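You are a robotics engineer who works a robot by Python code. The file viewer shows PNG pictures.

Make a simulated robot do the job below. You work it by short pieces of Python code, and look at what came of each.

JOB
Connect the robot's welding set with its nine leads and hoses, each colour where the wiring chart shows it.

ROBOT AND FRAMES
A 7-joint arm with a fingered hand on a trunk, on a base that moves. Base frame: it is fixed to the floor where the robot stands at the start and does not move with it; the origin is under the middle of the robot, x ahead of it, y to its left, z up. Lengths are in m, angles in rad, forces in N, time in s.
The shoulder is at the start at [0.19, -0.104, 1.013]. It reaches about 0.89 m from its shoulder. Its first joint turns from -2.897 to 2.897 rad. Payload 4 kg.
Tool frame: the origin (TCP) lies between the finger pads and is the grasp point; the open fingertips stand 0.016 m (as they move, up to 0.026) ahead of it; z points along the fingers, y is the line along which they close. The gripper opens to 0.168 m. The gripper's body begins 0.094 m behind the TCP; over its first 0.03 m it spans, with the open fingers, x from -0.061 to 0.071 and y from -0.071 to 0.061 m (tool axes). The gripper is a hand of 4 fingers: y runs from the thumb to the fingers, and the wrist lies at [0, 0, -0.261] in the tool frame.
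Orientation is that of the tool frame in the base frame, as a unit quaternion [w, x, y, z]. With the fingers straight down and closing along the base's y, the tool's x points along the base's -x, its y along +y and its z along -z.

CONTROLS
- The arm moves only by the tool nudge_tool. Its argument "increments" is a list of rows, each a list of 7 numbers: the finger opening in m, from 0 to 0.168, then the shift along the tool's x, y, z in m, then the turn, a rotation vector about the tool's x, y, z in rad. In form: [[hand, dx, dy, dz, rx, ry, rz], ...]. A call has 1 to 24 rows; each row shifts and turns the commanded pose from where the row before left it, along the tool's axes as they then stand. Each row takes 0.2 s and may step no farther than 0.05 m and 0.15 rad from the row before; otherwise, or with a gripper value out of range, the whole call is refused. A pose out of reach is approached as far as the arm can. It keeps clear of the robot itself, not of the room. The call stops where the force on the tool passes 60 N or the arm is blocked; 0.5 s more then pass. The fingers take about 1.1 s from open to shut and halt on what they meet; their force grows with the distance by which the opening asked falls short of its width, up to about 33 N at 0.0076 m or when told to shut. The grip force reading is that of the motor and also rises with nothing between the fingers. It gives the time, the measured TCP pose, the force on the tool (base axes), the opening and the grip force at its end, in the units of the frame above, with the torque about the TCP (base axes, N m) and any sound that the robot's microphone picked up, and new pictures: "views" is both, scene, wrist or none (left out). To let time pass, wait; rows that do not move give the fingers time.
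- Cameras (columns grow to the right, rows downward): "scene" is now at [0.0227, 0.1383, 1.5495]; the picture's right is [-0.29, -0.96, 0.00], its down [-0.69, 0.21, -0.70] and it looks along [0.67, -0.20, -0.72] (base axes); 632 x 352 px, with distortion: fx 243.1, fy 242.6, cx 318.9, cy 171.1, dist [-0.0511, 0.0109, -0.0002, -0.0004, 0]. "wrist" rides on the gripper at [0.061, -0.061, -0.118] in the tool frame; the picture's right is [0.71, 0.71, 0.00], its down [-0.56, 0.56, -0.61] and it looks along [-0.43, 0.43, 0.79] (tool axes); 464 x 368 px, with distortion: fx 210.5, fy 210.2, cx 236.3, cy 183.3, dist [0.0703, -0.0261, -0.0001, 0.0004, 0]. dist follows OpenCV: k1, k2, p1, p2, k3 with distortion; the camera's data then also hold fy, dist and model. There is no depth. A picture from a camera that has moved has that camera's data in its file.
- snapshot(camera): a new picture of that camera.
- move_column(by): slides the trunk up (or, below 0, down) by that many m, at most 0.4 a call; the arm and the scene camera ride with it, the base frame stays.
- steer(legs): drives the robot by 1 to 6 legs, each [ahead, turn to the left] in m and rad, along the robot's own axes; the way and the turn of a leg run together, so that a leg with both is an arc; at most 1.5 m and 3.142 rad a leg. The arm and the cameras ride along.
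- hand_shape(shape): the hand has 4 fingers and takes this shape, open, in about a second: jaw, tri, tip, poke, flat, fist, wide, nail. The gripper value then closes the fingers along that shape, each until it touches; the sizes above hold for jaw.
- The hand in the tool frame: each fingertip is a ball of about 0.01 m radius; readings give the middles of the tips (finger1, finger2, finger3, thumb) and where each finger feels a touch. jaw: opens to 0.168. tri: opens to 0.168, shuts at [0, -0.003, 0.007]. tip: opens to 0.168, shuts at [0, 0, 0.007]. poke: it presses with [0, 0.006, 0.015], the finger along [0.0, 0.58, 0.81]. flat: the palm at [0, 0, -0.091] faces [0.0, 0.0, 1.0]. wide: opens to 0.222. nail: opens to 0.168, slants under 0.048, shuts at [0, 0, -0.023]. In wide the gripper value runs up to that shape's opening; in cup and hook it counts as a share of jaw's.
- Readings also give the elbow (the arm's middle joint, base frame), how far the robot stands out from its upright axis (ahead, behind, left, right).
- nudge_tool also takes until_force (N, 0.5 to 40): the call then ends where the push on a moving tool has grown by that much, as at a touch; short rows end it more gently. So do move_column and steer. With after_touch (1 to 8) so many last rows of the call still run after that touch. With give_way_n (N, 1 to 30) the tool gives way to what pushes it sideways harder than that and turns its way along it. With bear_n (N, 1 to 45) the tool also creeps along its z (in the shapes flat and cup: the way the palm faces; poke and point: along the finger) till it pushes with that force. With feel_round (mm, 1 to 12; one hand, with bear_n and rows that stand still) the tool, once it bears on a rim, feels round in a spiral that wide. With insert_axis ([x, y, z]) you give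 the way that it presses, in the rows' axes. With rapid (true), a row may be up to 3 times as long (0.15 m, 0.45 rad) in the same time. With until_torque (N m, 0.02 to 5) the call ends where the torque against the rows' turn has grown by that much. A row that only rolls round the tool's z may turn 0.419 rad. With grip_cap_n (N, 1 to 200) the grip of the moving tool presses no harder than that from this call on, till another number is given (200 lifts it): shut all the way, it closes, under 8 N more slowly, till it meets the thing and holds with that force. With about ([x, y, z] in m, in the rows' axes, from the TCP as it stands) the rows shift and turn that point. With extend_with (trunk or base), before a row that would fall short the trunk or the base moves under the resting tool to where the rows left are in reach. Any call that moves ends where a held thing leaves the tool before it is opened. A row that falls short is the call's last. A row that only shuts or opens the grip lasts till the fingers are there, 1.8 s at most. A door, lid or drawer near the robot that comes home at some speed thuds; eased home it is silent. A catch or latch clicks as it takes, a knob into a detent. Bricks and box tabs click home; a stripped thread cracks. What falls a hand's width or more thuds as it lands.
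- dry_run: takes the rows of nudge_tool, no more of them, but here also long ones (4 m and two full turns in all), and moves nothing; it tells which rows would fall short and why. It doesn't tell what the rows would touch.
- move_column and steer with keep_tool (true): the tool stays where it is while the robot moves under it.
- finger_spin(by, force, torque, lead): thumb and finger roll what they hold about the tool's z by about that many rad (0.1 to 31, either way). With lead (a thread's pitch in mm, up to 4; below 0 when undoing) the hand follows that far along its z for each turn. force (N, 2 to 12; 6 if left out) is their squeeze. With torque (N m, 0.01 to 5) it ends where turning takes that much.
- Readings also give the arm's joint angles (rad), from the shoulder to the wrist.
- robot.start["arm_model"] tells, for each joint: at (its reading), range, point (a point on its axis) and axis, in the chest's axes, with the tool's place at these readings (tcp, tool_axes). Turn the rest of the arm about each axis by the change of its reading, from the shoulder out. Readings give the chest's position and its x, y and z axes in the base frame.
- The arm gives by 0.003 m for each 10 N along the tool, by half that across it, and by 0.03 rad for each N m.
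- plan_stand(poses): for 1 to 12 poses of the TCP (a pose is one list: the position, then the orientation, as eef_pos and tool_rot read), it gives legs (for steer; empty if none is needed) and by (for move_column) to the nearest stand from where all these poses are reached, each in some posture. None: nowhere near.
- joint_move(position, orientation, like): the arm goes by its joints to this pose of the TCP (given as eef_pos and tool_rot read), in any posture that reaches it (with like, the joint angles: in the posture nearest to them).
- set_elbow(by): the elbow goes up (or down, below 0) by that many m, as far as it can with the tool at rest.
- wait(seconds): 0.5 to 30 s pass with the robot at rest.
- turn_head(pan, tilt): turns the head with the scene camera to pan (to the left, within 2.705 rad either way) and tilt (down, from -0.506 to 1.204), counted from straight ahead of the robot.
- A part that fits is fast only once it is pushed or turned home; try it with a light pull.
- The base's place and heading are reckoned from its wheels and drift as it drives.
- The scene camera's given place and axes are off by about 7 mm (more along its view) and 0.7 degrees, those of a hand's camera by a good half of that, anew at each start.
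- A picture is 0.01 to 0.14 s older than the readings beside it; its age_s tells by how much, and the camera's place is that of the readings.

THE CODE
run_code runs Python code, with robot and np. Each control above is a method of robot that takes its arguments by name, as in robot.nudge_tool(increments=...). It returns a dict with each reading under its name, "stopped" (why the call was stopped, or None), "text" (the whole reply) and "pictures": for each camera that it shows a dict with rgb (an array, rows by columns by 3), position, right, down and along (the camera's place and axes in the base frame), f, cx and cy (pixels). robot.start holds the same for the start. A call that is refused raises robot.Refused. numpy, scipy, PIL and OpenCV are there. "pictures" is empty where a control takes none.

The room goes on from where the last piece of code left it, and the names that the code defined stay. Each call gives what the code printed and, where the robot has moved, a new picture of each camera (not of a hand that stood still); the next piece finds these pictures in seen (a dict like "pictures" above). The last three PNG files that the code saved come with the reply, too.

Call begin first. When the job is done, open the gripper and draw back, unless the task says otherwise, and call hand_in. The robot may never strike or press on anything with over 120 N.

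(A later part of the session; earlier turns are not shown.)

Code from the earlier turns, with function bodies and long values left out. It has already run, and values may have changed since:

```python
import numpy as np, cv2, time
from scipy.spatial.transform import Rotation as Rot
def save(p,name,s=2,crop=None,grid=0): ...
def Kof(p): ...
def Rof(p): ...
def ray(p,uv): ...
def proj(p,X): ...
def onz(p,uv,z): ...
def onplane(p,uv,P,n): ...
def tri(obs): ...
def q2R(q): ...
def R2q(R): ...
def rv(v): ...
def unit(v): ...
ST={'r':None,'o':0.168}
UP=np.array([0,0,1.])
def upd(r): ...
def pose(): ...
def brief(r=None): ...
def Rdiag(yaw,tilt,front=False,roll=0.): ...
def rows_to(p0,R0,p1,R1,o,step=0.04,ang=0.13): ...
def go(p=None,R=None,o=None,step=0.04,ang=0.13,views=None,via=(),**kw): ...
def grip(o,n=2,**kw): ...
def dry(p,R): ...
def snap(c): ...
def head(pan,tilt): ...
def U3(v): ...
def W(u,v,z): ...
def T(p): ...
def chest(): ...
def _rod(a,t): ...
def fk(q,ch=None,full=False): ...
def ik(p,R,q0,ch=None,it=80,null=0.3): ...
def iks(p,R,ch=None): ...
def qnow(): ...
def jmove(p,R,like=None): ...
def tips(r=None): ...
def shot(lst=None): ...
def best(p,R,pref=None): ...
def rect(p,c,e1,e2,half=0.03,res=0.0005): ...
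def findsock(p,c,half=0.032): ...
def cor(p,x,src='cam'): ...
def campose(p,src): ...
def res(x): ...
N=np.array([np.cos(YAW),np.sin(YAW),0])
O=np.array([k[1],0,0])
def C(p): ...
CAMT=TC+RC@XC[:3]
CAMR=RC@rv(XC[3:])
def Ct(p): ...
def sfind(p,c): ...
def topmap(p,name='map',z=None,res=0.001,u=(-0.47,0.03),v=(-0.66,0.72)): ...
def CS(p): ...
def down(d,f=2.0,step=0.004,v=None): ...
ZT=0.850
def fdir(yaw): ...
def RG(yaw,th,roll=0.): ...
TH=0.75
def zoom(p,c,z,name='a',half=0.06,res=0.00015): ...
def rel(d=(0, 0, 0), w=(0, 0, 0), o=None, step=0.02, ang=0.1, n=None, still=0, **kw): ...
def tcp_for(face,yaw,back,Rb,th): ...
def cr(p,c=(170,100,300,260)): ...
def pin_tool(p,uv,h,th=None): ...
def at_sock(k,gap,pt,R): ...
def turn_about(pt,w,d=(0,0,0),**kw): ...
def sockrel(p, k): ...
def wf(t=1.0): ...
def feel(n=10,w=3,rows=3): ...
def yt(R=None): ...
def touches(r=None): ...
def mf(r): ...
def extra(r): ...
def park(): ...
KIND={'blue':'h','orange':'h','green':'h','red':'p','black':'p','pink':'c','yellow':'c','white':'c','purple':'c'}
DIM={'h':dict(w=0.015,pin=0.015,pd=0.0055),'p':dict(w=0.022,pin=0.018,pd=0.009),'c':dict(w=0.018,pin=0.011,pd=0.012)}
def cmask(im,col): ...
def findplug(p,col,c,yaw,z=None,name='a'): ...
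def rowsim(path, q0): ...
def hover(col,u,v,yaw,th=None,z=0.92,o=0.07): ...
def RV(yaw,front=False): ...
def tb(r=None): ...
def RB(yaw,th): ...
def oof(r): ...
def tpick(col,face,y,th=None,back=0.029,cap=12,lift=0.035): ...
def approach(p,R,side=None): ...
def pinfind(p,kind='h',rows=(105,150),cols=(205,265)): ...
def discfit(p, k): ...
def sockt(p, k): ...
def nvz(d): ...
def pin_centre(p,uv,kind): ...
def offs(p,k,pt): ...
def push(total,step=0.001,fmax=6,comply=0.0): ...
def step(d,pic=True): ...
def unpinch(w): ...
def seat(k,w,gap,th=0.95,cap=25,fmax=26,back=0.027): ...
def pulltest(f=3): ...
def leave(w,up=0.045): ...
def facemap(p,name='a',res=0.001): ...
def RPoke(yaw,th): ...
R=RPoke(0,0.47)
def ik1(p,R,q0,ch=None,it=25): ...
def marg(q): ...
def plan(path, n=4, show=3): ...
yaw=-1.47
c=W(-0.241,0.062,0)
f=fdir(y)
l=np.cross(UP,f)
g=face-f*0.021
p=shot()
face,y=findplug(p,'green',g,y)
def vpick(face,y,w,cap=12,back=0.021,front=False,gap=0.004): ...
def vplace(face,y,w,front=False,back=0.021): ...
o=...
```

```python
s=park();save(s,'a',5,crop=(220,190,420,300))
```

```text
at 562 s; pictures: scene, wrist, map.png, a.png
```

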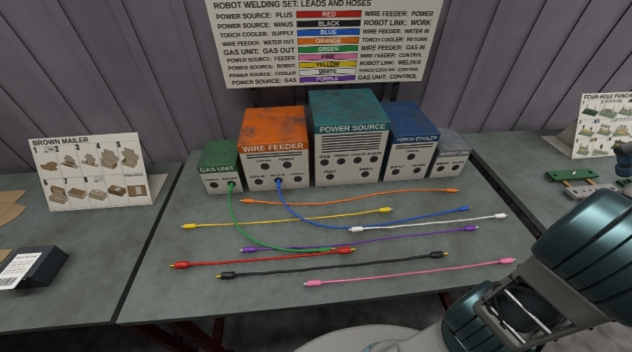

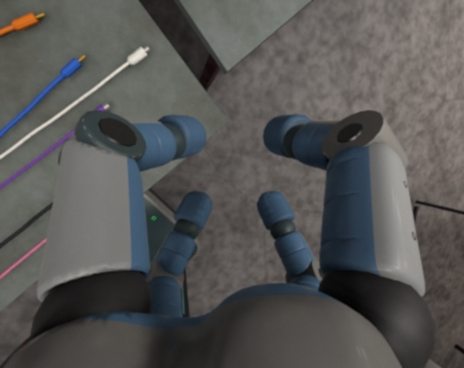

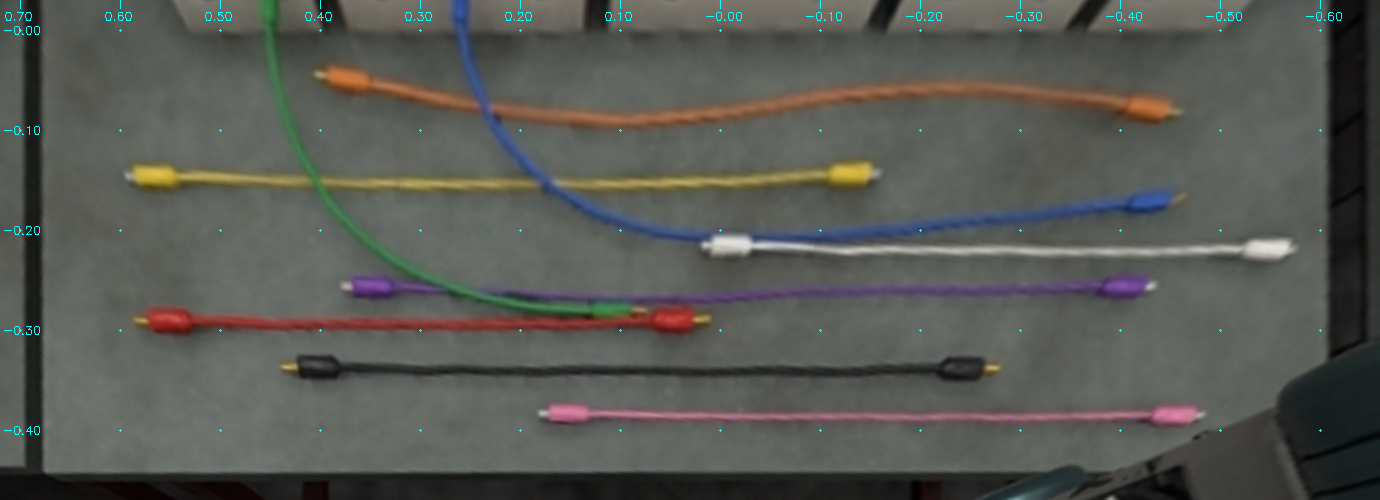

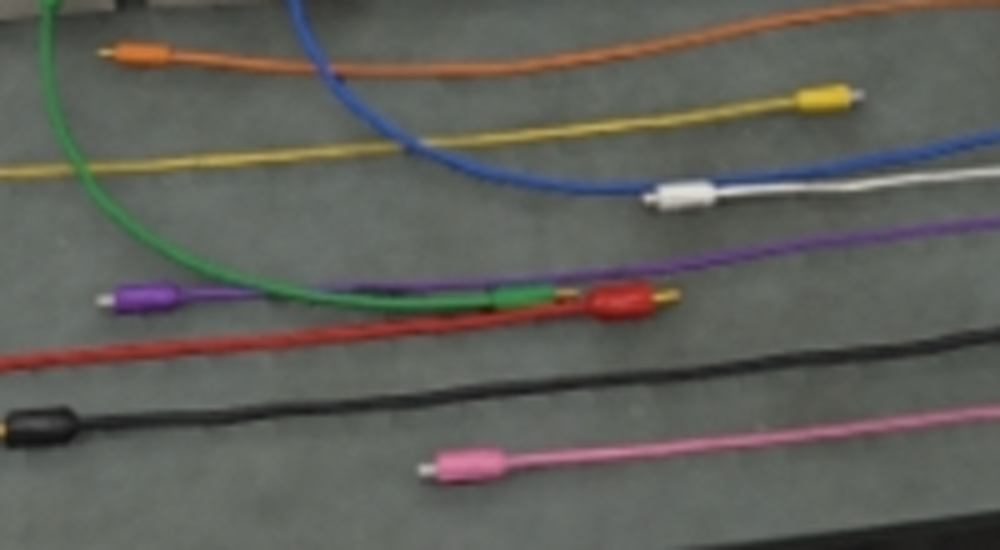

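```python
for (u,v) in [(-0.235,0.1),(-0.15,-0.13),(-0.17,-0.43)]:
    for yaw in (-0.6,-0.9,-1.2,-1.5):
        o=plan([(W(u,v,0.88),RG(yaw,TH)),(W(u,v,0.95),RG(yaw,TH)),(W(-0.1,v+0.2,0.95),RG(0,TH))],n=2,show=0)
        print(u,v,yaw,(round(o[0][0],2),np.round(o[0][1],2)) if o else None)
```

```text
-0.235 0.1 -0.6 (np.float64(-0.1), array([-1.6 ,  1.44,  0.39,  2.4 ,  0.52, -0.2 ,  3.11]))
-0.235 0.1 -0.9 (np.float64(-0.16), array([-0.  , -1.22,  0.4 ,  2.47,  0.76,  0.59, -2.11]))
-0.235 0.1 -1.2 (np.float64(-0.16), array([-0.  , -1.1 ,  0.5 ,  2.26,  0.78,  0.79, -2.05]))
-0.235 0.1 -1.5 (np.float64(-0.16), array([-0.  , -0.98,  0.59,  2.06,  0.8 ,  0.97, -1.99]))
-0.15 -0.13 -0.6 (np.float64(0.42), array([-1.2 ,  1.86,  0.55,  2.02, -0.03, -0.19,  2.32]))
-0.15 -0.13 -0.9 (np.float64(0.26), array([-1.6 ,  2.  ,  0.76,  1.64,  0.35,  0.06,  2.74]))
-0.15 -0.13 -1.2 (np.float64(0.04), array([-1.6 ,  1.87,  0.9 ,  1.4 ,  0.62,  0.29,  2.96]))
-0.15 -0.13 -1.5 (np.float64(0.07), array([-1.6 ,  1.79,  1.18,  0.86,  0.95,  0.62,  2.94]))
-0.17 -0.43 -0.6 (np.float64(0.67), array([-0.4 ,  1.69,  0.86,  1.46, -0.44,  0.17,  1.92]))
-0.17 -0.43 -0.9 (np.float64(0.74), array([-0.4 ,  1.53,  0.77,  1.6 , -0.14,  0.02,  2.21]))
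-0.17 -0.43 -1.2 (np.float64(0.47), array([-0.6 ,  1.56,  0.89,  1.38,  0.18,  0.14,  2.53]))
-0.17 -0.43 -1.5 (np.float64(0.33), array([-0.8 ,  1.62,  1.18,  0.82,  0.52,  0.46,  2.67]))
at 562 s; pictures: none, as the robot has not moved
```

```python
yaw=-1.72;c=W(-0.078,-0.43,0)
o=plan([(c+UP*1.05,RV(yaw)),(c+UP*0.87,RV(yaw)),(W(-0.25,-0.55,1.05),RV(-1.9)),(W(-0.42,-0.56,0.87),RV(-2.1))])
r=jmove(c+UP*1.05-N*0.03,RV(yaw),o[0][1])
r=go(c+UP*0.93,RV(yaw),o=0.05,until_force=4);p=shot();face,y=findplug(p,'orange',c,yaw)
vpick(face,y,0.015)
```

```text
Traceback (most recent call last):
  File "code66", line 3, in <module>
    r=jmove(c+UP*1.05-N*0.03,RV(yaw),o[0][1])
                                     ~^^^
IndexError: list index out of range
at 562 s; pictures: none, as the robot has not moved
```

```python
yaw=-1.68;c=W(-0.078,-0.43,0)
o=plan([(c+UP*1.0-N*0.05,RG(yaw,TH)),(c+UP*0.88,RG(yaw,TH)),(W(-0.25,-0.58,1.05),RG(-1.8,TH)),(W(-0.40,-0.56,0.88),RG(-1.9,TH))])
o2=plan([(c+UP*1.0-N*0.05,RB(yaw,0.6)),(c+UP*0.88,RB(yaw,0.6)),(W(-0.25,-0.58,1.05),RB(-1.8,0.6)),(W(-0.40,-0.56,0.88),RB(-1.9,0.6))])
o2=plan([(c+UP*1.0-N*0.05,RG(-1.3,TH)),(c+UP*0.88,RG(-1.3,TH)),(W(-0.25,-0.58,1.05),RG(-1.5,TH)),(W(-0.40,-0.56,0.88),RG(-1.8,TH))])
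```

```text
plan -0.03 [0.2  0.29 0.65 1.39 0.87 0.58 2.89] [0.2  0.99 0.72 1.73 0.48 0.08 2.91]
  plan -0.09 [0.4  0.01 0.63 1.44 0.91 0.59 2.94] [0.4  0.73 0.66 1.87 0.51 0.04 2.98]
  plan -0.11 [ 0.6  -0.27  0.64  1.43  0.97  0.62  2.96] [0.6  0.44 0.61 1.97 0.56 0.02 3.07]
  plan 0.61 [ 0.4   0.09  0.63  1.33  0.82  0.76 -0.27] [ 0.4   0.8   0.64  1.76  0.4   0.25 -0.25]
  plan 0.59 [ 0.6  -0.19  0.63  1.33  0.88  0.78 -0.24] [ 0.6   0.53  0.58  1.87  0.43  0.22 -0.18]
  plan 0.51 [ 0.8  -0.47  0.68  1.25  0.96  0.82 -0.25] [ 0.8   0.24  0.55  1.94  0.47  0.22 -0.1 ]
  plan 0.26 [-0.2   0.98  0.57  1.5   0.39  0.38  2.63] [-0.2   1.49  0.88  1.41  0.36  0.16  2.71]
  plan 0.19 [-0.    0.72  0.48  1.65  0.42  0.34  2.68] [-0.    1.27  0.77  1.62  0.37  0.07  2.75]
  plan 0.12 [0.2  0.44 0.41 1.75 0.47 0.32 2.74] [0.2  1.04 0.69 1.79 0.39 0.   2.81]
at 562 s; pictures: none, as the robot has not moved
```

```python
yaw=-1.55
o=plan([(c+UP*1.0-N*0.05,RG(yaw,TH)),(c+UP*0.88,RG(yaw,TH))])
r=jmove(c+UP*1.06-N*0.07,RG(yaw,TH),o[0][1]);print(qnow())
face,y=hover('orange',-0.082,-0.43,yaw,o=0.055);print(qnow())
def tpick(col,face,y,th=None,back=0.029,cap=12,lift=0.035,skew=0.0,gap=0.009,z=None):
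    th=th or TH;w=DIM[KIND[col]]['w'];rc=(w/2+0.0077)*2**.5;z=z or ZT+w/2
    f=fdir(y);fh=fdir(y+skew);k0=(-(w/2+0.007)*np.cos(th)+0.006*np.sin(th))
    g=face-f*back-fh*k0;g[2]=0
    r0=rc+gap
    z0=z-w/2+0.011+r0*.707*np.sin(th)+0.006*np.cos(th)
    go(g+UP*(z0+0.025),RG(y+skew,th),o=oof(r0))
    p=shot();fy=findplug(p,col,face-f*0.02,y,z=z,name=None)
    if fy and np.linalg.norm((fy[0]-face)[:2])<0.005:
        d=fy[0]-f*back-fh*k0-(C(p)['position']-Rof(C(p))@CAMR.T@CAMT);d[2]=0
    else: d=np.zeros(3)
    rel(d-UP*0.014,step=0.008,until_force=4)
    down(0.02,3,0.002);tb()
    grip(oof(rc+0.0025));down(0.008,4,0.001);tb()
    grip(0.0,2,grip_cap_n=cap);tb()
    ST['h']=z-pose()[0][2];ST['th']=th
    pa=shot()
    rel(UP*lift,step=0.008);tb()
    pb=shot();print('h',ST['h'])
    save(np.hstack([cr(pa),cr(pb)]),'b',3.5)
    return pa,pb
pa,pb=tpick('orange',face,y,skew=max(0,-1.6-y),back=0.026);print(qnow())
```

```text
plan 0.3 [-0.4   1.1   0.86  1.    0.7   0.61  2.63] [-0.4   1.04  1.31  0.59  0.73  0.6   2.68]
  plan 0.15 [-0.2   0.86  0.71  1.26  0.68  0.53  2.73] [-0.2   0.8   1.09  1.02  0.67  0.44  2.85]
  plan 0.06 [-0.    0.61  0.62  1.44  0.69  0.49  2.8 ] [-0.    0.55  0.99  1.23  0.68  0.38  2.94]
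[-0.372  1.093  0.73   1.023  0.73   0.693  2.536]
plug [-0.0833 -0.4436  0.8575] yaw -1.754 len 0.0477 w 0.0165
[-0.323  0.937  1.056  0.951  0.705  0.522  2.765]
plug [-0.0835 -0.4441  0.8575] yaw -1.755 len 0.0485 w 0.0165
  T [-0.0777 -0.4241  0.8796] F [ 0.3983 -0.0364  2.4   ] o 0.0428 gf 0.1 r [0.0302, 0.0295, 0.0292, 0.0291] touch [None, [-0.0065, 0.0309, 0.0176], [-0.0308, 0.0059, 0.0183], None] [] stopped in row 8: the force on the tool changed by as much a
  T [-0.0772 -0.4257  0.8777] F [-0.6066 -0.045   2.4   ] o 0.0294 gf 0.0 r [0.024, 0.0239, 0.0237, 0.0242] touch [None, [-0.0066, 0.0223, 0.0166], [-0.0235, 0.0067, 0.0152], None] [] stopped in row 8: the force on the tool changed by as much a
  T [-0.0782 -0.4252  0.877 ] F [0.1241 0.1493 0.21  ] o 0.009 gf 11.6 r [0.0093, 0.0197, 0.0201, 0.0088] touch [None, [-0.0049, 0.0149, 0.0069], [-0.016, 0.0053, 0.0065], None] [] 
  T [-0.0768 -0.4249  0.9116] F [-0.5434 -0.4525 -0.9   ] o 0.009 gf 12.3 r [0.0093, 0.0197, 0.0201, 0.0088] touch [None, [-0.0055, 0.0149, 0.0065], [-0.0154, 0.0055, 0.0068], None] [] 
h -0.019500000000000073
[-0.236  0.815  1.114  0.873  0.775  0.56   2.78 ]
at 584 s; pictures: scene, wrist, a.png, b.png
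```

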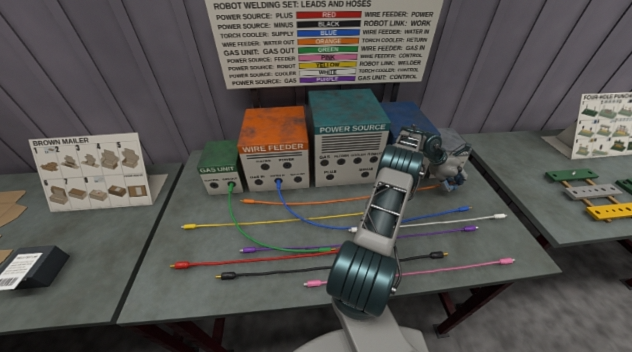

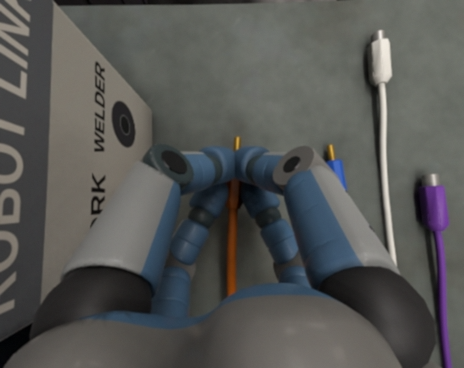

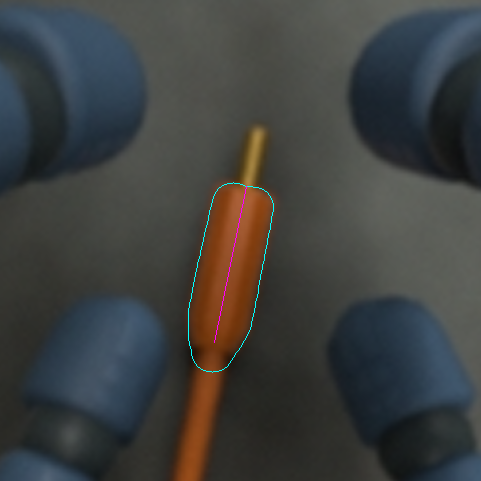

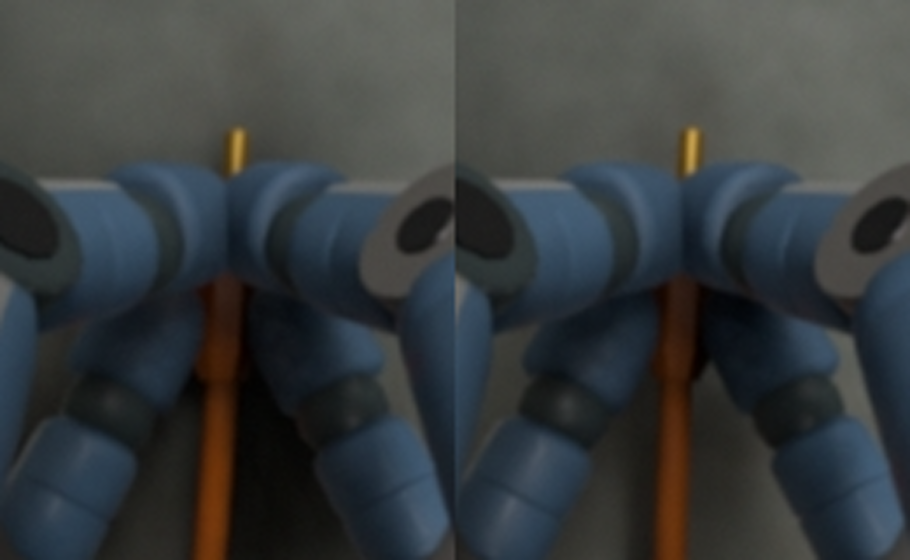

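```python
r=go(W(-0.125,-0.55,0.96),RG(-1.55,TH),step=0.02);tb()
r=go(W(-0.125,-0.70,0.96),RG(-1.55,TH),step=0.02);tb();print(qnow())
s=head(-0.25,0.75);topmap(CS(s),v=(-0.9,0.5));p=shot()
```

```text
T [-0.1255 -0.5488  0.9604] F [-0.4706  0.3442 -0.6   ] o 0.009 gf 12.2 r [0.0093, 0.0197, 0.0201, 0.0088] touch [None, [-0.0046, 0.0149, 0.0068], [-0.0161, 0.0045, 0.0066], None] [] 
  off by [-0.0063  0.0684 -0.0007] 0.008
  T [-0.1251 -0.6313  0.9593] F [ 0.136   0.3892 -0.7   ] o 0.009 gf 11.7 r [0.0093, 0.0201, 0.0201, 0.0088] touch [None, [-0.0047, 0.0146, 0.0068], [-0.0161, 0.0043, 0.0056], None] [] 
[0.686 0.019 1.318 0.309 0.822 0.787 2.426]
at 594 s; pictures: scene, wrist, map.png
```

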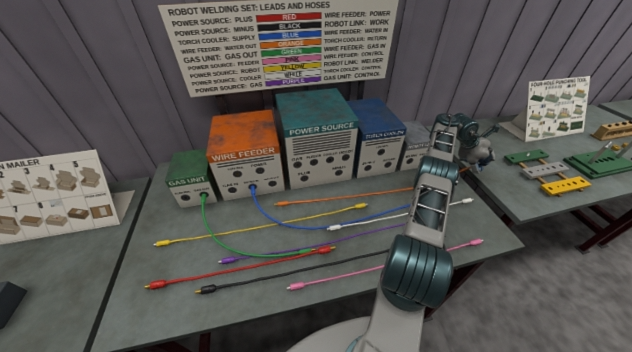

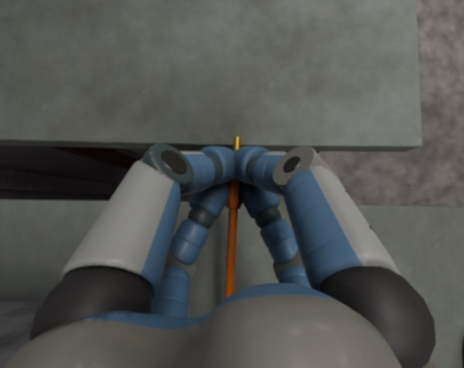

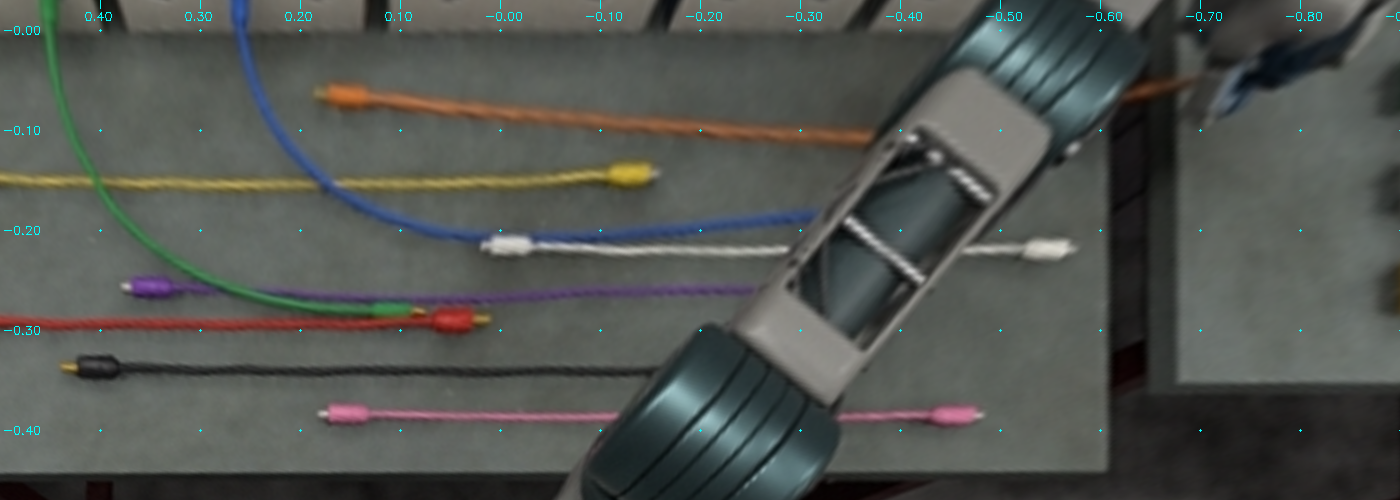

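```python
r=go(W(-0.115,-0.57,0.99),RG(-1.35,TH),step=0.02);tb()
r=go(W(-0.11,-0.55,0.895),RG(-1.35,TH),step=0.015);r=down(0.024,2.5,0.002);tb()
r=grip(0.04,2,grip_cap_n=200);r=rel(UP*0.06);s=park()
```

```text
T [-0.1143 -0.5696  0.9904] F [ 0.3442  0.4706 -1.    ] o 0.009 gf 12.2 r [0.0093, 0.0201, 0.0201, 0.0088] touch [None, [-0.0046, 0.0154, 0.0067], [-0.0159, 0.0048, 0.0061], None] [] 
  T [-0.1118 -0.5503  0.8756] F [-0.1628  0.4165  1.3   ] o 0.009 gf 12.0 r [0.0093, 0.0189, 0.0191, 0.0088] touch [None, [-0.0045, 0.0158, 0.0062], [-0.0161, 0.0053, 0.0055], None] [] stopped in row 12: the force on the tool changed by as much
at 610 s; pictures: scene, wrist, map.png
```

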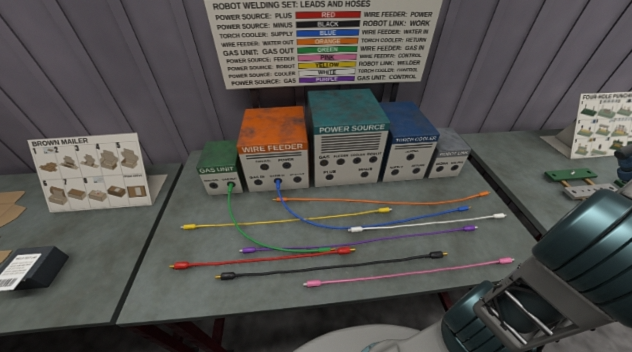

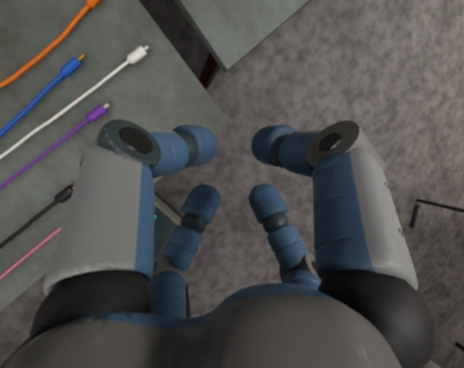

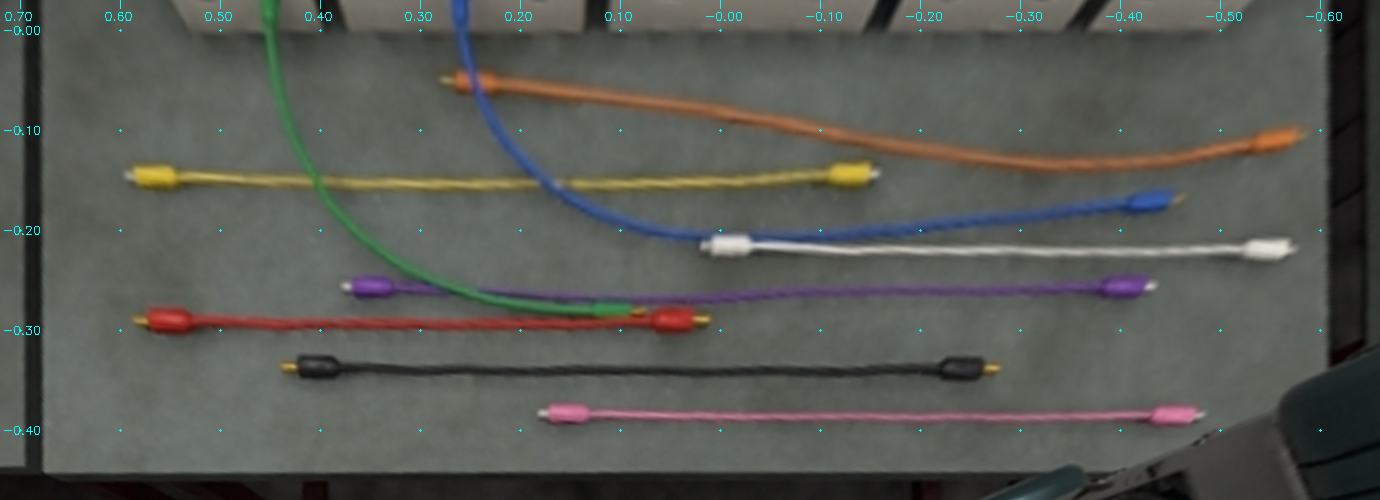

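```python
yaw=-1.37;c=W(-0.108,-0.555,0)
o=plan([(c+UP*1.0-N*0.05,RG(yaw,TH)),(c+UP*0.88,RG(yaw,TH)),(W(-0.25,-0.62,0.98),RG(-1.6,TH)),(W(-0.39,-0.59,0.88),RG(-1.8,TH))])
r=jmove(c+UP*1.06-N*0.07,RG(yaw,TH),o[0][1]);print(qnow())
face,y=hover('orange',-0.108,-0.555,yaw,o=0.055);print(qnow())
pa,pb=tpick('orange',face,y,back=0.026)
r=go(W(-0.25,-0.62,0.97),RG(-1.6,TH),step=0.02);tb()
r=go(W(-0.385,-0.59,0.93),RG(-1.85,TH),step=0.02);tb();print(qnow())
s=head(-0.12,0.75);topmap(CS(s))
```

```text
plan 0.28 [-0.    0.95  0.8   1.1   0.34  0.51  2.52] [-0.    1.27  0.88  1.42  0.37  0.16  2.72]
  plan 0.23 [0.2  0.7  0.69 1.3  0.37 0.44 2.57] [0.2  1.04 0.79 1.61 0.39 0.08 2.78]
  plan 0.16 [0.4  0.43 0.62 1.43 0.41 0.4  2.62] [0.4  0.79 0.71 1.76 0.42 0.02 2.85]
[0.077 0.89  0.651 1.14  0.354 0.616 2.47 ]
plug [-0.1078 -0.5688  0.8575] yaw -1.413 len 0.0457 w 0.0163
[0.033 0.81  1.011 1.018 0.408 0.415 2.616]
plug [-0.1082 -0.5689  0.8575] yaw -1.403 len 0.046 w 0.0164
  T [-0.1116 -0.5485  0.8803] F [-0.4702  1.4488  2.7   ] o 0.0417 gf 0.0 r [0.0299, 0.0303, 0.0303, 0.0301] touch [None, [-0.006, 0.0306, 0.0182], [-0.0306, 0.0066, 0.0183], None] [] stopped in row 7: the force on the tool changed by as much a
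  T [-0.1126 -0.5492  0.8774] F [ 0.1628 -0.4165  1.4   ] o 0.0285 gf 0.1 r [0.0243, 0.0239, 0.0242, 0.0243] touch [None, [-0.0065, 0.0245, 0.0172], [-0.0236, 0.0065, 0.0166], None] [] stopped in row 7: the force on the tool changed by as much a
  T [-0.1134 -0.549   0.8756] F [0.0552 0.0552 1.23  ] o 0.0066 gf 11.9 r [0.0108, 0.0188, 0.0205, 0.0077] touch [None, [-0.0048, 0.0147, 0.0065], [-0.0162, 0.0048, 0.0062], None] [] 
  T [-0.1139 -0.5501  0.9117] F [0.3715 0.7694 0.2   ] o 0.0069 gf 12.3 r [0.0108, 0.0188, 0.0205, 0.0068] touch [None, [-0.0048, 0.0146, 0.0061], [-0.0157, 0.0054, 0.0063], None] [] 
h -0.018100000000000116
  T [-0.2492 -0.6193  0.9704] F [ 0.4525 -0.5434 -1.1   ] o 0.0069 gf 11.9 r [0.0108, 0.0188, 0.0205, 0.0068] touch [None, [-0.0046, 0.0156, 0.0072], [-0.0162, 0.0053, 0.0057], None] [] 
  T [-0.3834 -0.5915  0.9286] F [ 0.7153  0.1355 -1.1   ] o 0.0069 gf 12.0 r [0.0108, 0.0188, 0.0205, 0.0068] touch [None, [-0.0048, 0.0147, 0.0069], [-0.0155, 0.0054, 0.0057], None] [] 
[-0.007  1.239  0.819  1.36   0.447  0.293  2.717]
at 631 s; pictures: scene, wrist, a.png, b.png, map.png
```

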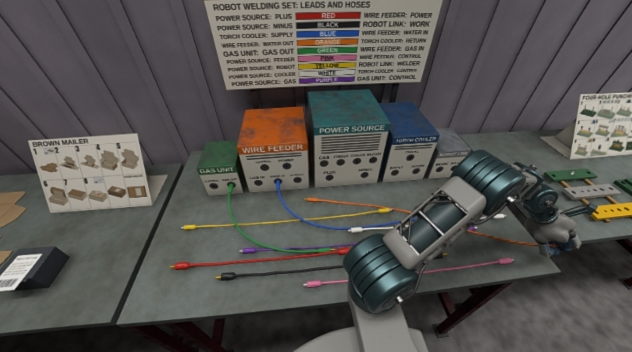

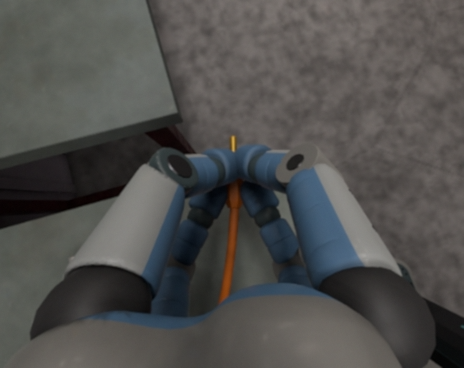

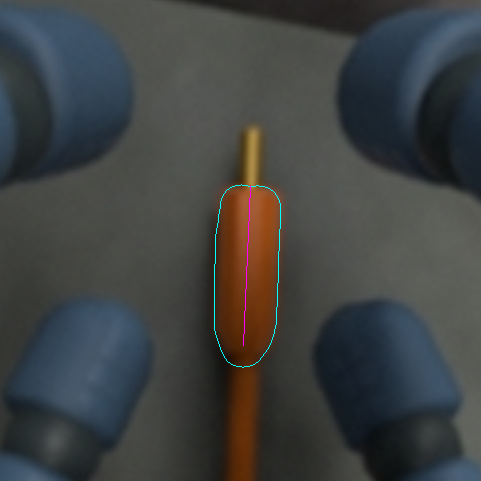

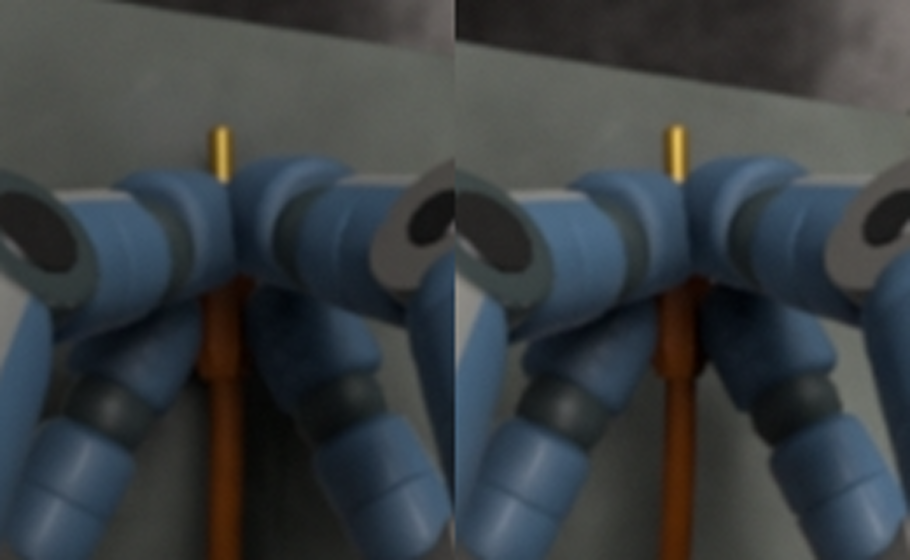

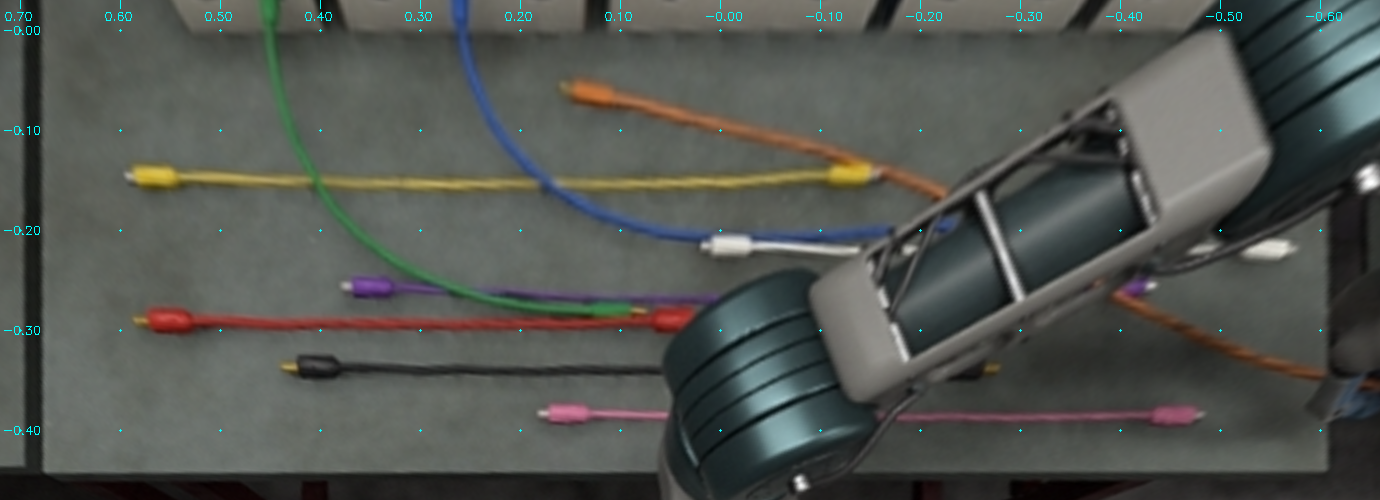

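```python
r=go(W(-0.385,-0.583,0.895),RG(-1.95,TH),step=0.015);r=down(0.024,2.5,0.002);tb()
r=grip(0.04,2,grip_cap_n=200);r=rel(UP*0.06);r=rel(UP*0.12+N*0.05)
s=head(-0.12,0.75)
yaw=1.25;c=W(-0.064,0.135,0)
o=plan([(c+UP*1.02-N*0.07,RG(yaw,TH)),(c+UP*0.88,RG(yaw,TH)),(W(-0.1,0.18,0.95),RG(0.1,TH)),(W(-0.03,0.18,0.92),RG(0,TH)),(W(-0.03,0.18,0.91),RG(0,0.95))])
r=jmove(W(-0.25,-0.2,1.15),RG(0.3,TH),[0.6,-0.3,0,1.8,-0.4,0.8,1.8])
r=jmove(c+UP*1.05-N*0.1,RG(yaw,TH),o[0][1]);print(qnow())
r=go(c+UP*0.96-N*0.03,o=0.05);p=shot();face,y=findplug(p,'orange',c,1.37)
```

```text
T [-0.3859 -0.5808  0.8749] F [-0.2533  0.5252  0.3   ] o 0.007 gf 11.8 r [0.0108, 0.0188, 0.0205, 0.0068] touch [None, [-0.0059, 0.0149, 0.0055], [-0.0162, 0.0057, 0.0065], None] [] stopped in row 12: the force on the tool changed by as much 
  plan 0.16 [ 1.4  -1.5   0.57  1.46 -0.8   0.55  1.86] [ 1.4  -2.19  1.04  1.18  0.64  0.13  2.82]
  plan 0.11 [-0.8   1.51  0.5   1.66 -1.26  0.84  1.48] [-0.8   0.66  0.46  2.32  0.17 -0.57  2.55]
  plan 0.09 [ 1.2  -1.29  0.45  1.67 -0.78  0.5   1.8 ] [ 1.2  -2.03  0.93  1.41  0.66  0.05  2.91]
[ 1.339 -1.445  0.384  1.632 -0.808  0.564  1.881]
plug [-0.0587  0.1592  0.8575] yaw 1.367 len 0.0378 w 0.0168
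at 648 s; pictures: scene, wrist, a.png
```

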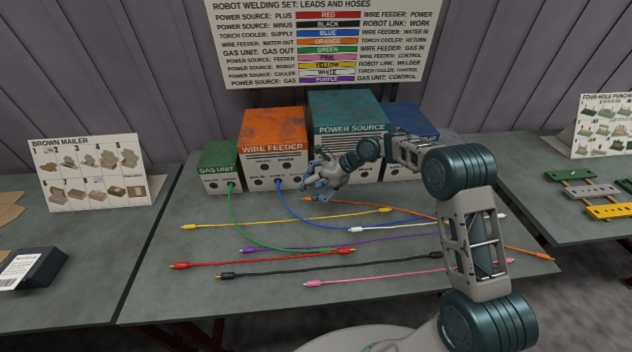

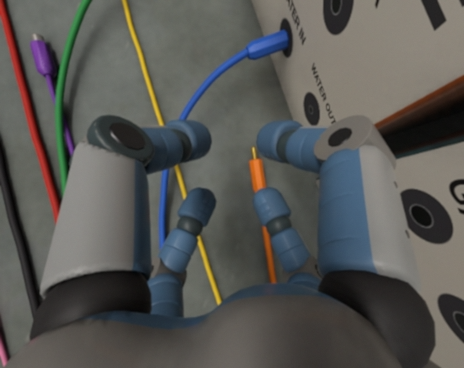

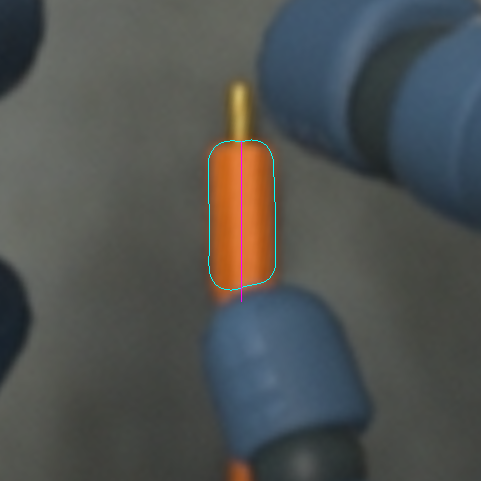

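```python
g=face-fdir(y)*0.029+fdir(1.25)*0.0065;g[2]=0
r=go(g+UP*0.905,RG(1.25,TH),o=0.04,step=0.01,until_force=3);tb()
if not r['stopped']:
    pa,pb=tpick('orange',face,y,skew=1.25-y,gap=0.008)
    k='WF_WATEROUT';R=RG(0.0,TH)
    pt=pin_centre(pb,pinfind(pb)[0],'h');print(T(O+RG(0,TH)@pt))
    r=rel(UP*0.03-N*0.04)
    r=go(at_sock(k,0.06,pt,R)+UP*0.02,R,step=0.02,ang=0.08);tb();print(qnow())
    r=go(at_sock(k,0.02,pt,R),R,step=0.01);tb();print(qnow())
    p=shot();save(p,'a',4,crop=(160,70,310,240),grid=10);print(pinfind(p))
```

```text
T [-0.0639  0.1385  0.9049] F [-0.181   0.2174 -0.3   ] o 0.0393 gf 0.1 r [0.0289, 0.0298, 0.0288, 0.0297] touch [None, None, None, None] [] 
plug [-0.0585  0.1587  0.8575] yaw 1.384 len 0.0462 w 0.0165
  T [-0.0631  0.1361  0.88  ] F [0.5252 0.2533 1.8   ] o 0.039 gf 0.0 r [0.0289, 0.0291, 0.0288, 0.0297] touch [None, [-0.0056, 0.0296, 0.0175], None, None] [] stopped in row 8: the force on the tool changed by as much a
  T [-0.0607  0.1365  0.8777] F [ 0.226 -0.824  1.2  ] o 0.0281 gf 0.1 r [0.0241, 0.0241, 0.0229, 0.0244] touch [None, [-0.0058, 0.0226, 0.0161], [-0.0231, 0.0059, 0.0159], None] [] stopped in row 7: the force on the tool changed by as much a
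  T [-0.0613  0.1365  0.8774] F [ 0.1584 -0.0245  0.09  ] o 0.0074 gf 12.0 r [0.0095, 0.0198, 0.0204, 0.0075] touch [None, [-0.0054, 0.0157, 0.0053], [-0.0156, 0.0056, 0.0075], None] [] 
  T [-0.0612  0.1369  0.9122] F [-0.969  -0.7148 -0.3   ] o 0.0074 gf 12.4 r [0.0095, 0.0198, 0.0204, 0.0075] touch [None, [-0.0043, 0.0157, 0.0065], [-0.0149, 0.0054, 0.0068], None] [] 
h -0.01990000000000003
[ 0.0392  0.0034 -0.0199]
STOPPED stopped in row 10: the held thing left the tool; the commanded pose is now the measured one
  off by [ 0.0006 -0.0212 -0.0015] 0.651
  T [-0.1011  0.1553  0.9445] F [ 0.4706 -0.3442 -0.9   ] o 0.0073 gf 12.5 r [0.0095, 0.0192, 0.0187, 0.0075] touch [None, [-0.0065, 0.0157, 0.0069], [-0.017, 0.0044, 0.008], None] [] stopped in row 10: the held thing left the tool; the command
[ 1.251 -1.693  0.466  1.854 -0.124  0.08   2.236]
  T [-0.0585  0.1769  0.9258] F [ 0.1178  0.1901 -0.8   ] o 0.0 gf 12.4 r [0.0103, 0.0106, 0.0129, 0.0091] touch [None, None, None, None] ['heard: thud'] 
[ 0.962 -1.796  0.668  1.658  0.564  0.234  2.927]
None
at 672 s; pictures: scene, wrist, b.png, a.png
```

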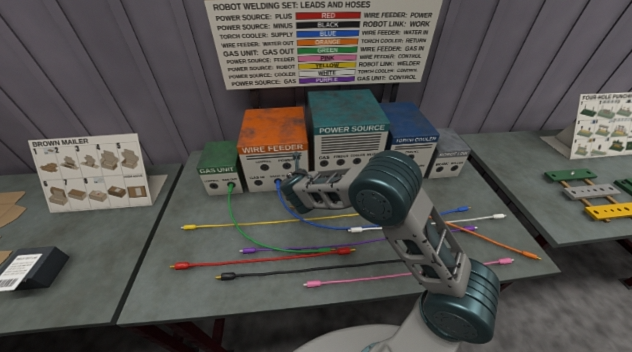

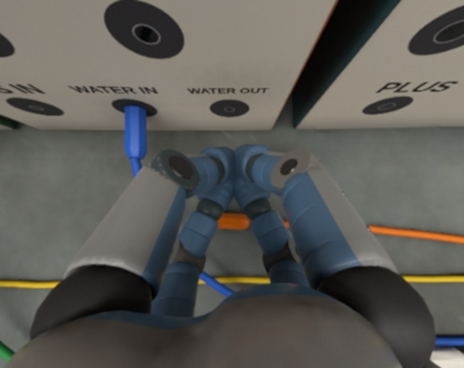

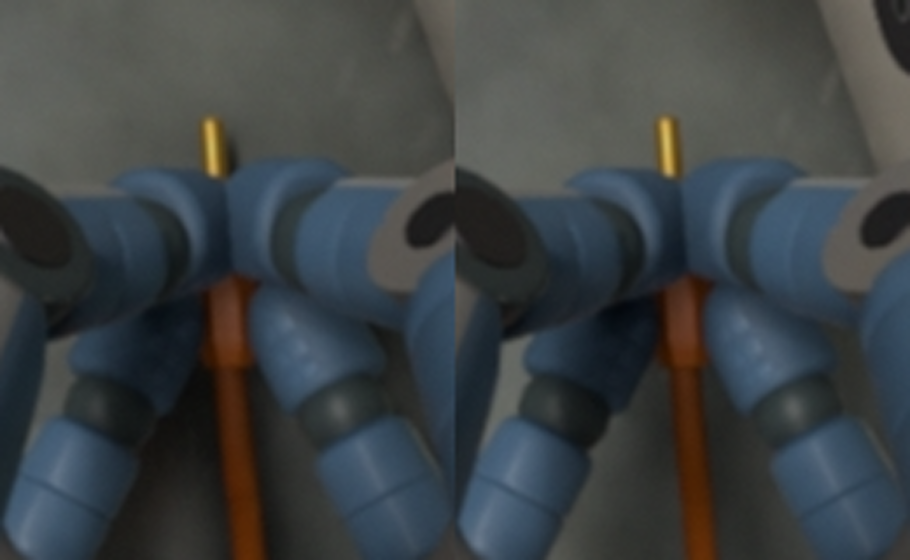

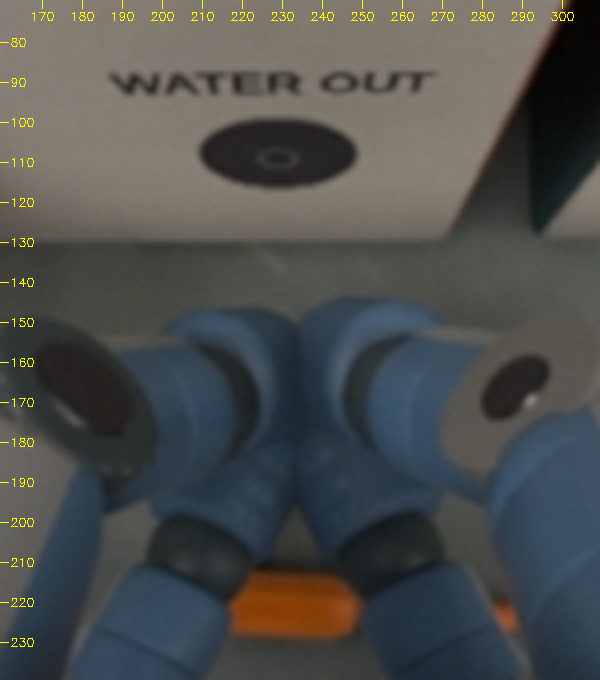

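```python
class Lost(Exception): pass
_upd=upd
def upd(r):
    ST['r']=r
    if r.get('stopped') and 'left the tool' in r['stopped'] and ST.get('guard',True): tb(r); raise Lost(r['stopped'])
    return r
r=rel(UP*0.05-N*0.04,o=0.06,grip_cap_n=200);s=park()
```

```text
off by [-0.0022 -0.0031 -0.0012] 0.002
at 679 s; pictures: scene, wrist, map.png
```

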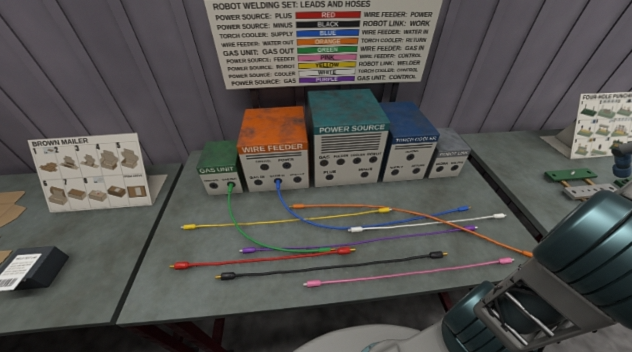

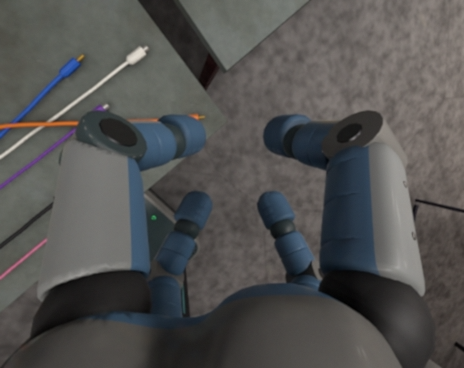

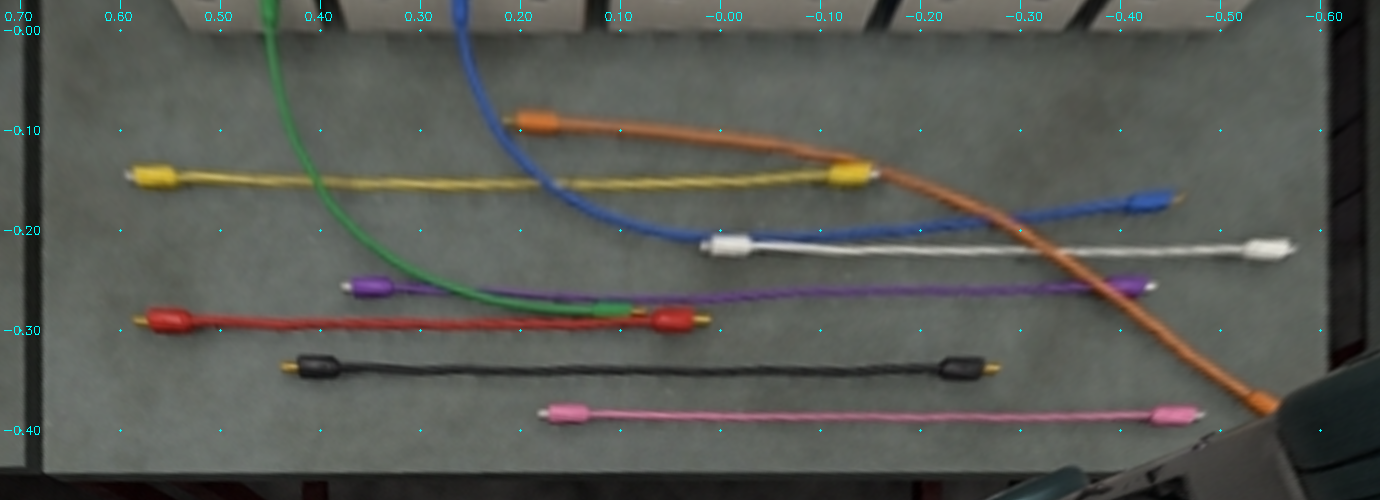

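```python
def pinstate(p,kind='h'):
    f=pinfind(p); 
    return None if f is None else (np.round(f[0],1),round(float(f[1]),3))
def carry(way,kind='h',lim=9,n=3):
    # go through waypoints in short legs and watch the pin
    p0=shot();f0=pinfind(p0,kind)
    for (P,R) in way:
        a,A=pose();w=Rot.from_matrix(A.T@R).as_rotvec();m=max(1,int(np.ceil(np.linalg.norm(w)/0.35)))
        for t in np.arange(1,m+1)/m:
            go(a+(P-a)*t,A@rv(w*t),step=0.02,ang=0.06)
            p=shot();f=pinfind(p,kind);r=ST['r']
            print('   at',T(r['eef_pos']),round(yt()[0],2),'pin',None if f is None else np.round(f[0],1),'r',[round(float(np.hypot(*x[:2])),4) for x in r['fingertips'][1:3]],np.round(mf(r),1),'q7',r['joint angles'][6])
            if f is not None and f0 is not None and np.linalg.norm(f[0]-f0[0])>lim: raise Lost('plug turns in the fingers')
    return p
yaw=1.5;c=W(-0.09,0.18,0)
r=jmove(W(-0.25,-0.2,1.15),RG(0.3,TH),[0.6,-0.3,0,1.8,-0.4,0.8,1.8])
r=jmove(c+UP*1.05-N*0.07,RG(yaw,TH),[1.1,-1.3,0.4,1.7,-0.8,0.55,1.7]);print(qnow())
face,y=hover('orange',-0.092,0.18,yaw,z=0.935,o=0.05)
pa,pb=tpick('orange',face,y,back=0.027,cap=18)
k='WF_WATEROUT';R=RG(0.0,TH)
pt=pin_centre(pb,pinfind(pb)[0],'h');print(T(O+RG(0,TH)@pt))
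p=carry([(W(-0.12,0.16,1.05),RG(1.5,TH)),(W(-0.2,0.14,1.05),RG(1.4,TH)),(W(-0.11,0.18,1.0),RG(0.3,TH)),(at_sock(k,0.02,pt,R),R)])
save(p,'a',4,crop=(160,70,310,240),grid=10)
```

```text
[ 0.969 -1.086  0.405  1.616 -0.979  0.644  1.798]
plug [-0.0906  0.204   0.8575] yaw 1.504 len 0.0468 w 0.0163
plug [-0.0912  0.2028  0.8575] yaw 1.495 len 0.046 w 0.0169
  T [-0.093   0.1822  0.8799] F [-0.4079 -1.1677  0.6   ] o 0.0418 gf 0.1 r [0.0304, 0.0299, 0.0299, 0.0305] touch [None, [-0.006, 0.0311, 0.0179], None, None] [] stopped in row 8: the force on the tool changed by as much a
  T [-0.0919  0.1826  0.8776] F [ 0.0905 -0.1087  2.3   ] o 0.0295 gf 0.0 r [0.0243, 0.0239, 0.0229, 0.0243] touch [None, [-0.0059, 0.0247, 0.0156], [-0.0229, 0.0059, 0.0159], None] [] stopped in row 6: the force on the tool changed by as much a
  T [-0.0913  0.1833  0.8763] F [ 0.0153 -0.2725  0.01  ] o 0.0098 gf 18.0 r [0.0082, 0.0191, 0.0194, 0.0094] touch [None, [-0.005, 0.0159, 0.0065], [-0.0155, 0.0042, 0.0056], None] [] 
  T [-0.0935  0.1833  0.9139] F [-0.0901  1.2132 -0.5   ] o 0.0098 gf 18.5 r [0.0082, 0.0191, 0.0194, 0.0094] touch [None, [-0.0048, 0.0161, 0.0058], [-0.0152, 0.0049, 0.0066], None] [] 
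h -0.01880000000000004
[ 0.0379 -0.0005 -0.0188]
   at [-0.1191  0.1598  1.0481] 1.51 pin [234.5 133.2] r [0.0191, 0.0194] [-0.2 -0.4 -0.4] q7 1.805
   at [-0.2007  0.1398  1.0493] 1.39 pin [216.9 129.2] r [0.0212, 0.0202] [-0.  -0.1 -0.5] q7 1.733
Traceback (most recent call last):
  File "code75", line 22, in <module>
    p=carry([(W(-0.12,0.16,1.05),RG(1.5,TH)),(W(-0.2,0.14,1.05),RG(1.4,TH)),(W(-0.11,0.18,1.0),RG(0.3,TH)),(at_sock(k,0.02,pt,R),R)])
  File "code75", line 13, in carry
    if f is not None and f0 is not None and np.linalg.norm(f[0]-f0[0])>lim: raise Lost('plug turns in the fingers')
                                                                            ^^^^^^^^^^^^^^^^^^^^^^^^^^^^^^^^^^^^^^^
Lost: plug turns in the fingers
at 708 s; pictures: scene, wrist, a.png, b.png
```

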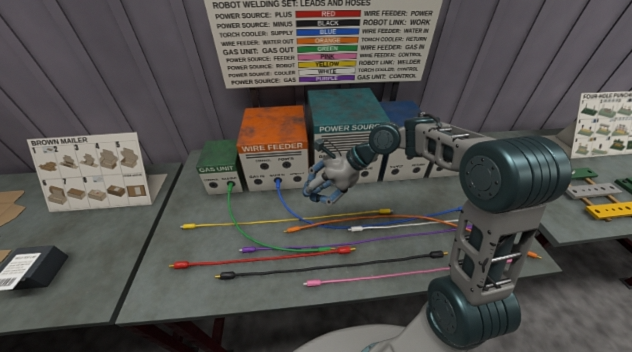

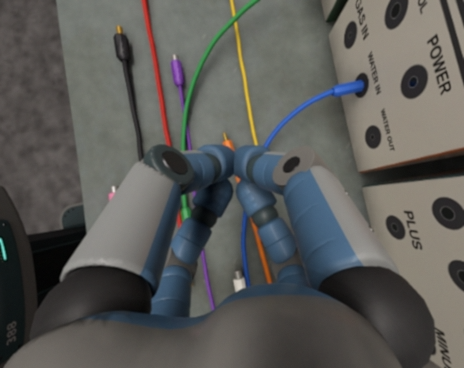

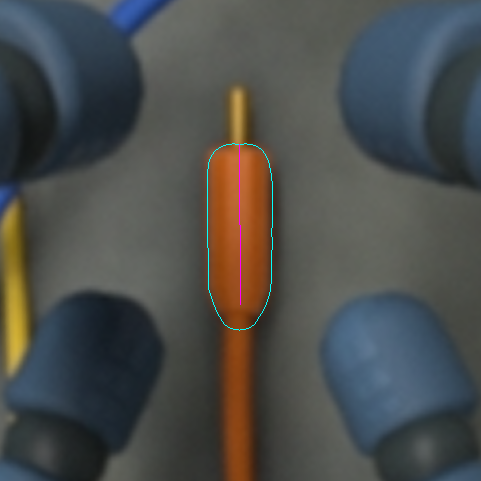

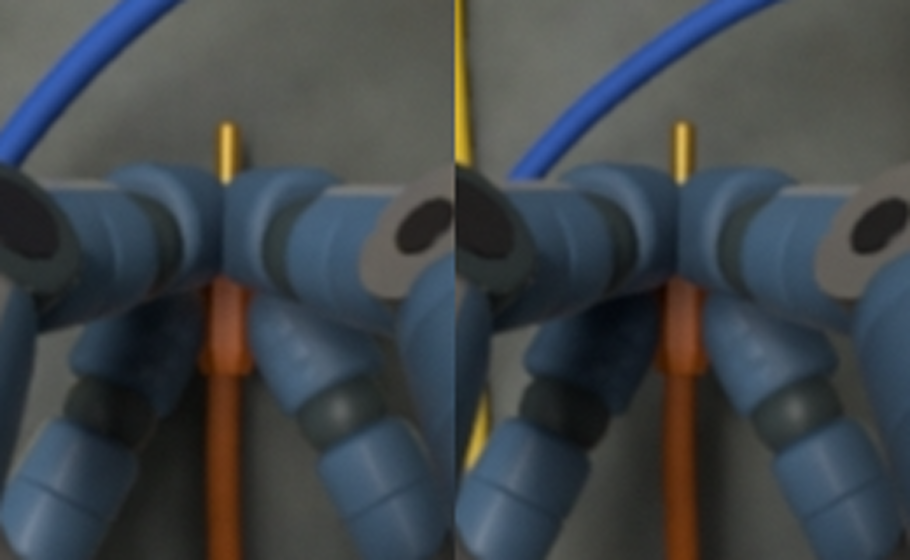

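```python
r=rel(UP*0.03,o=0.06,grip_cap_n=200);s=park()
```

```text
at 713 s; pictures: scene, wrist, map.png
```

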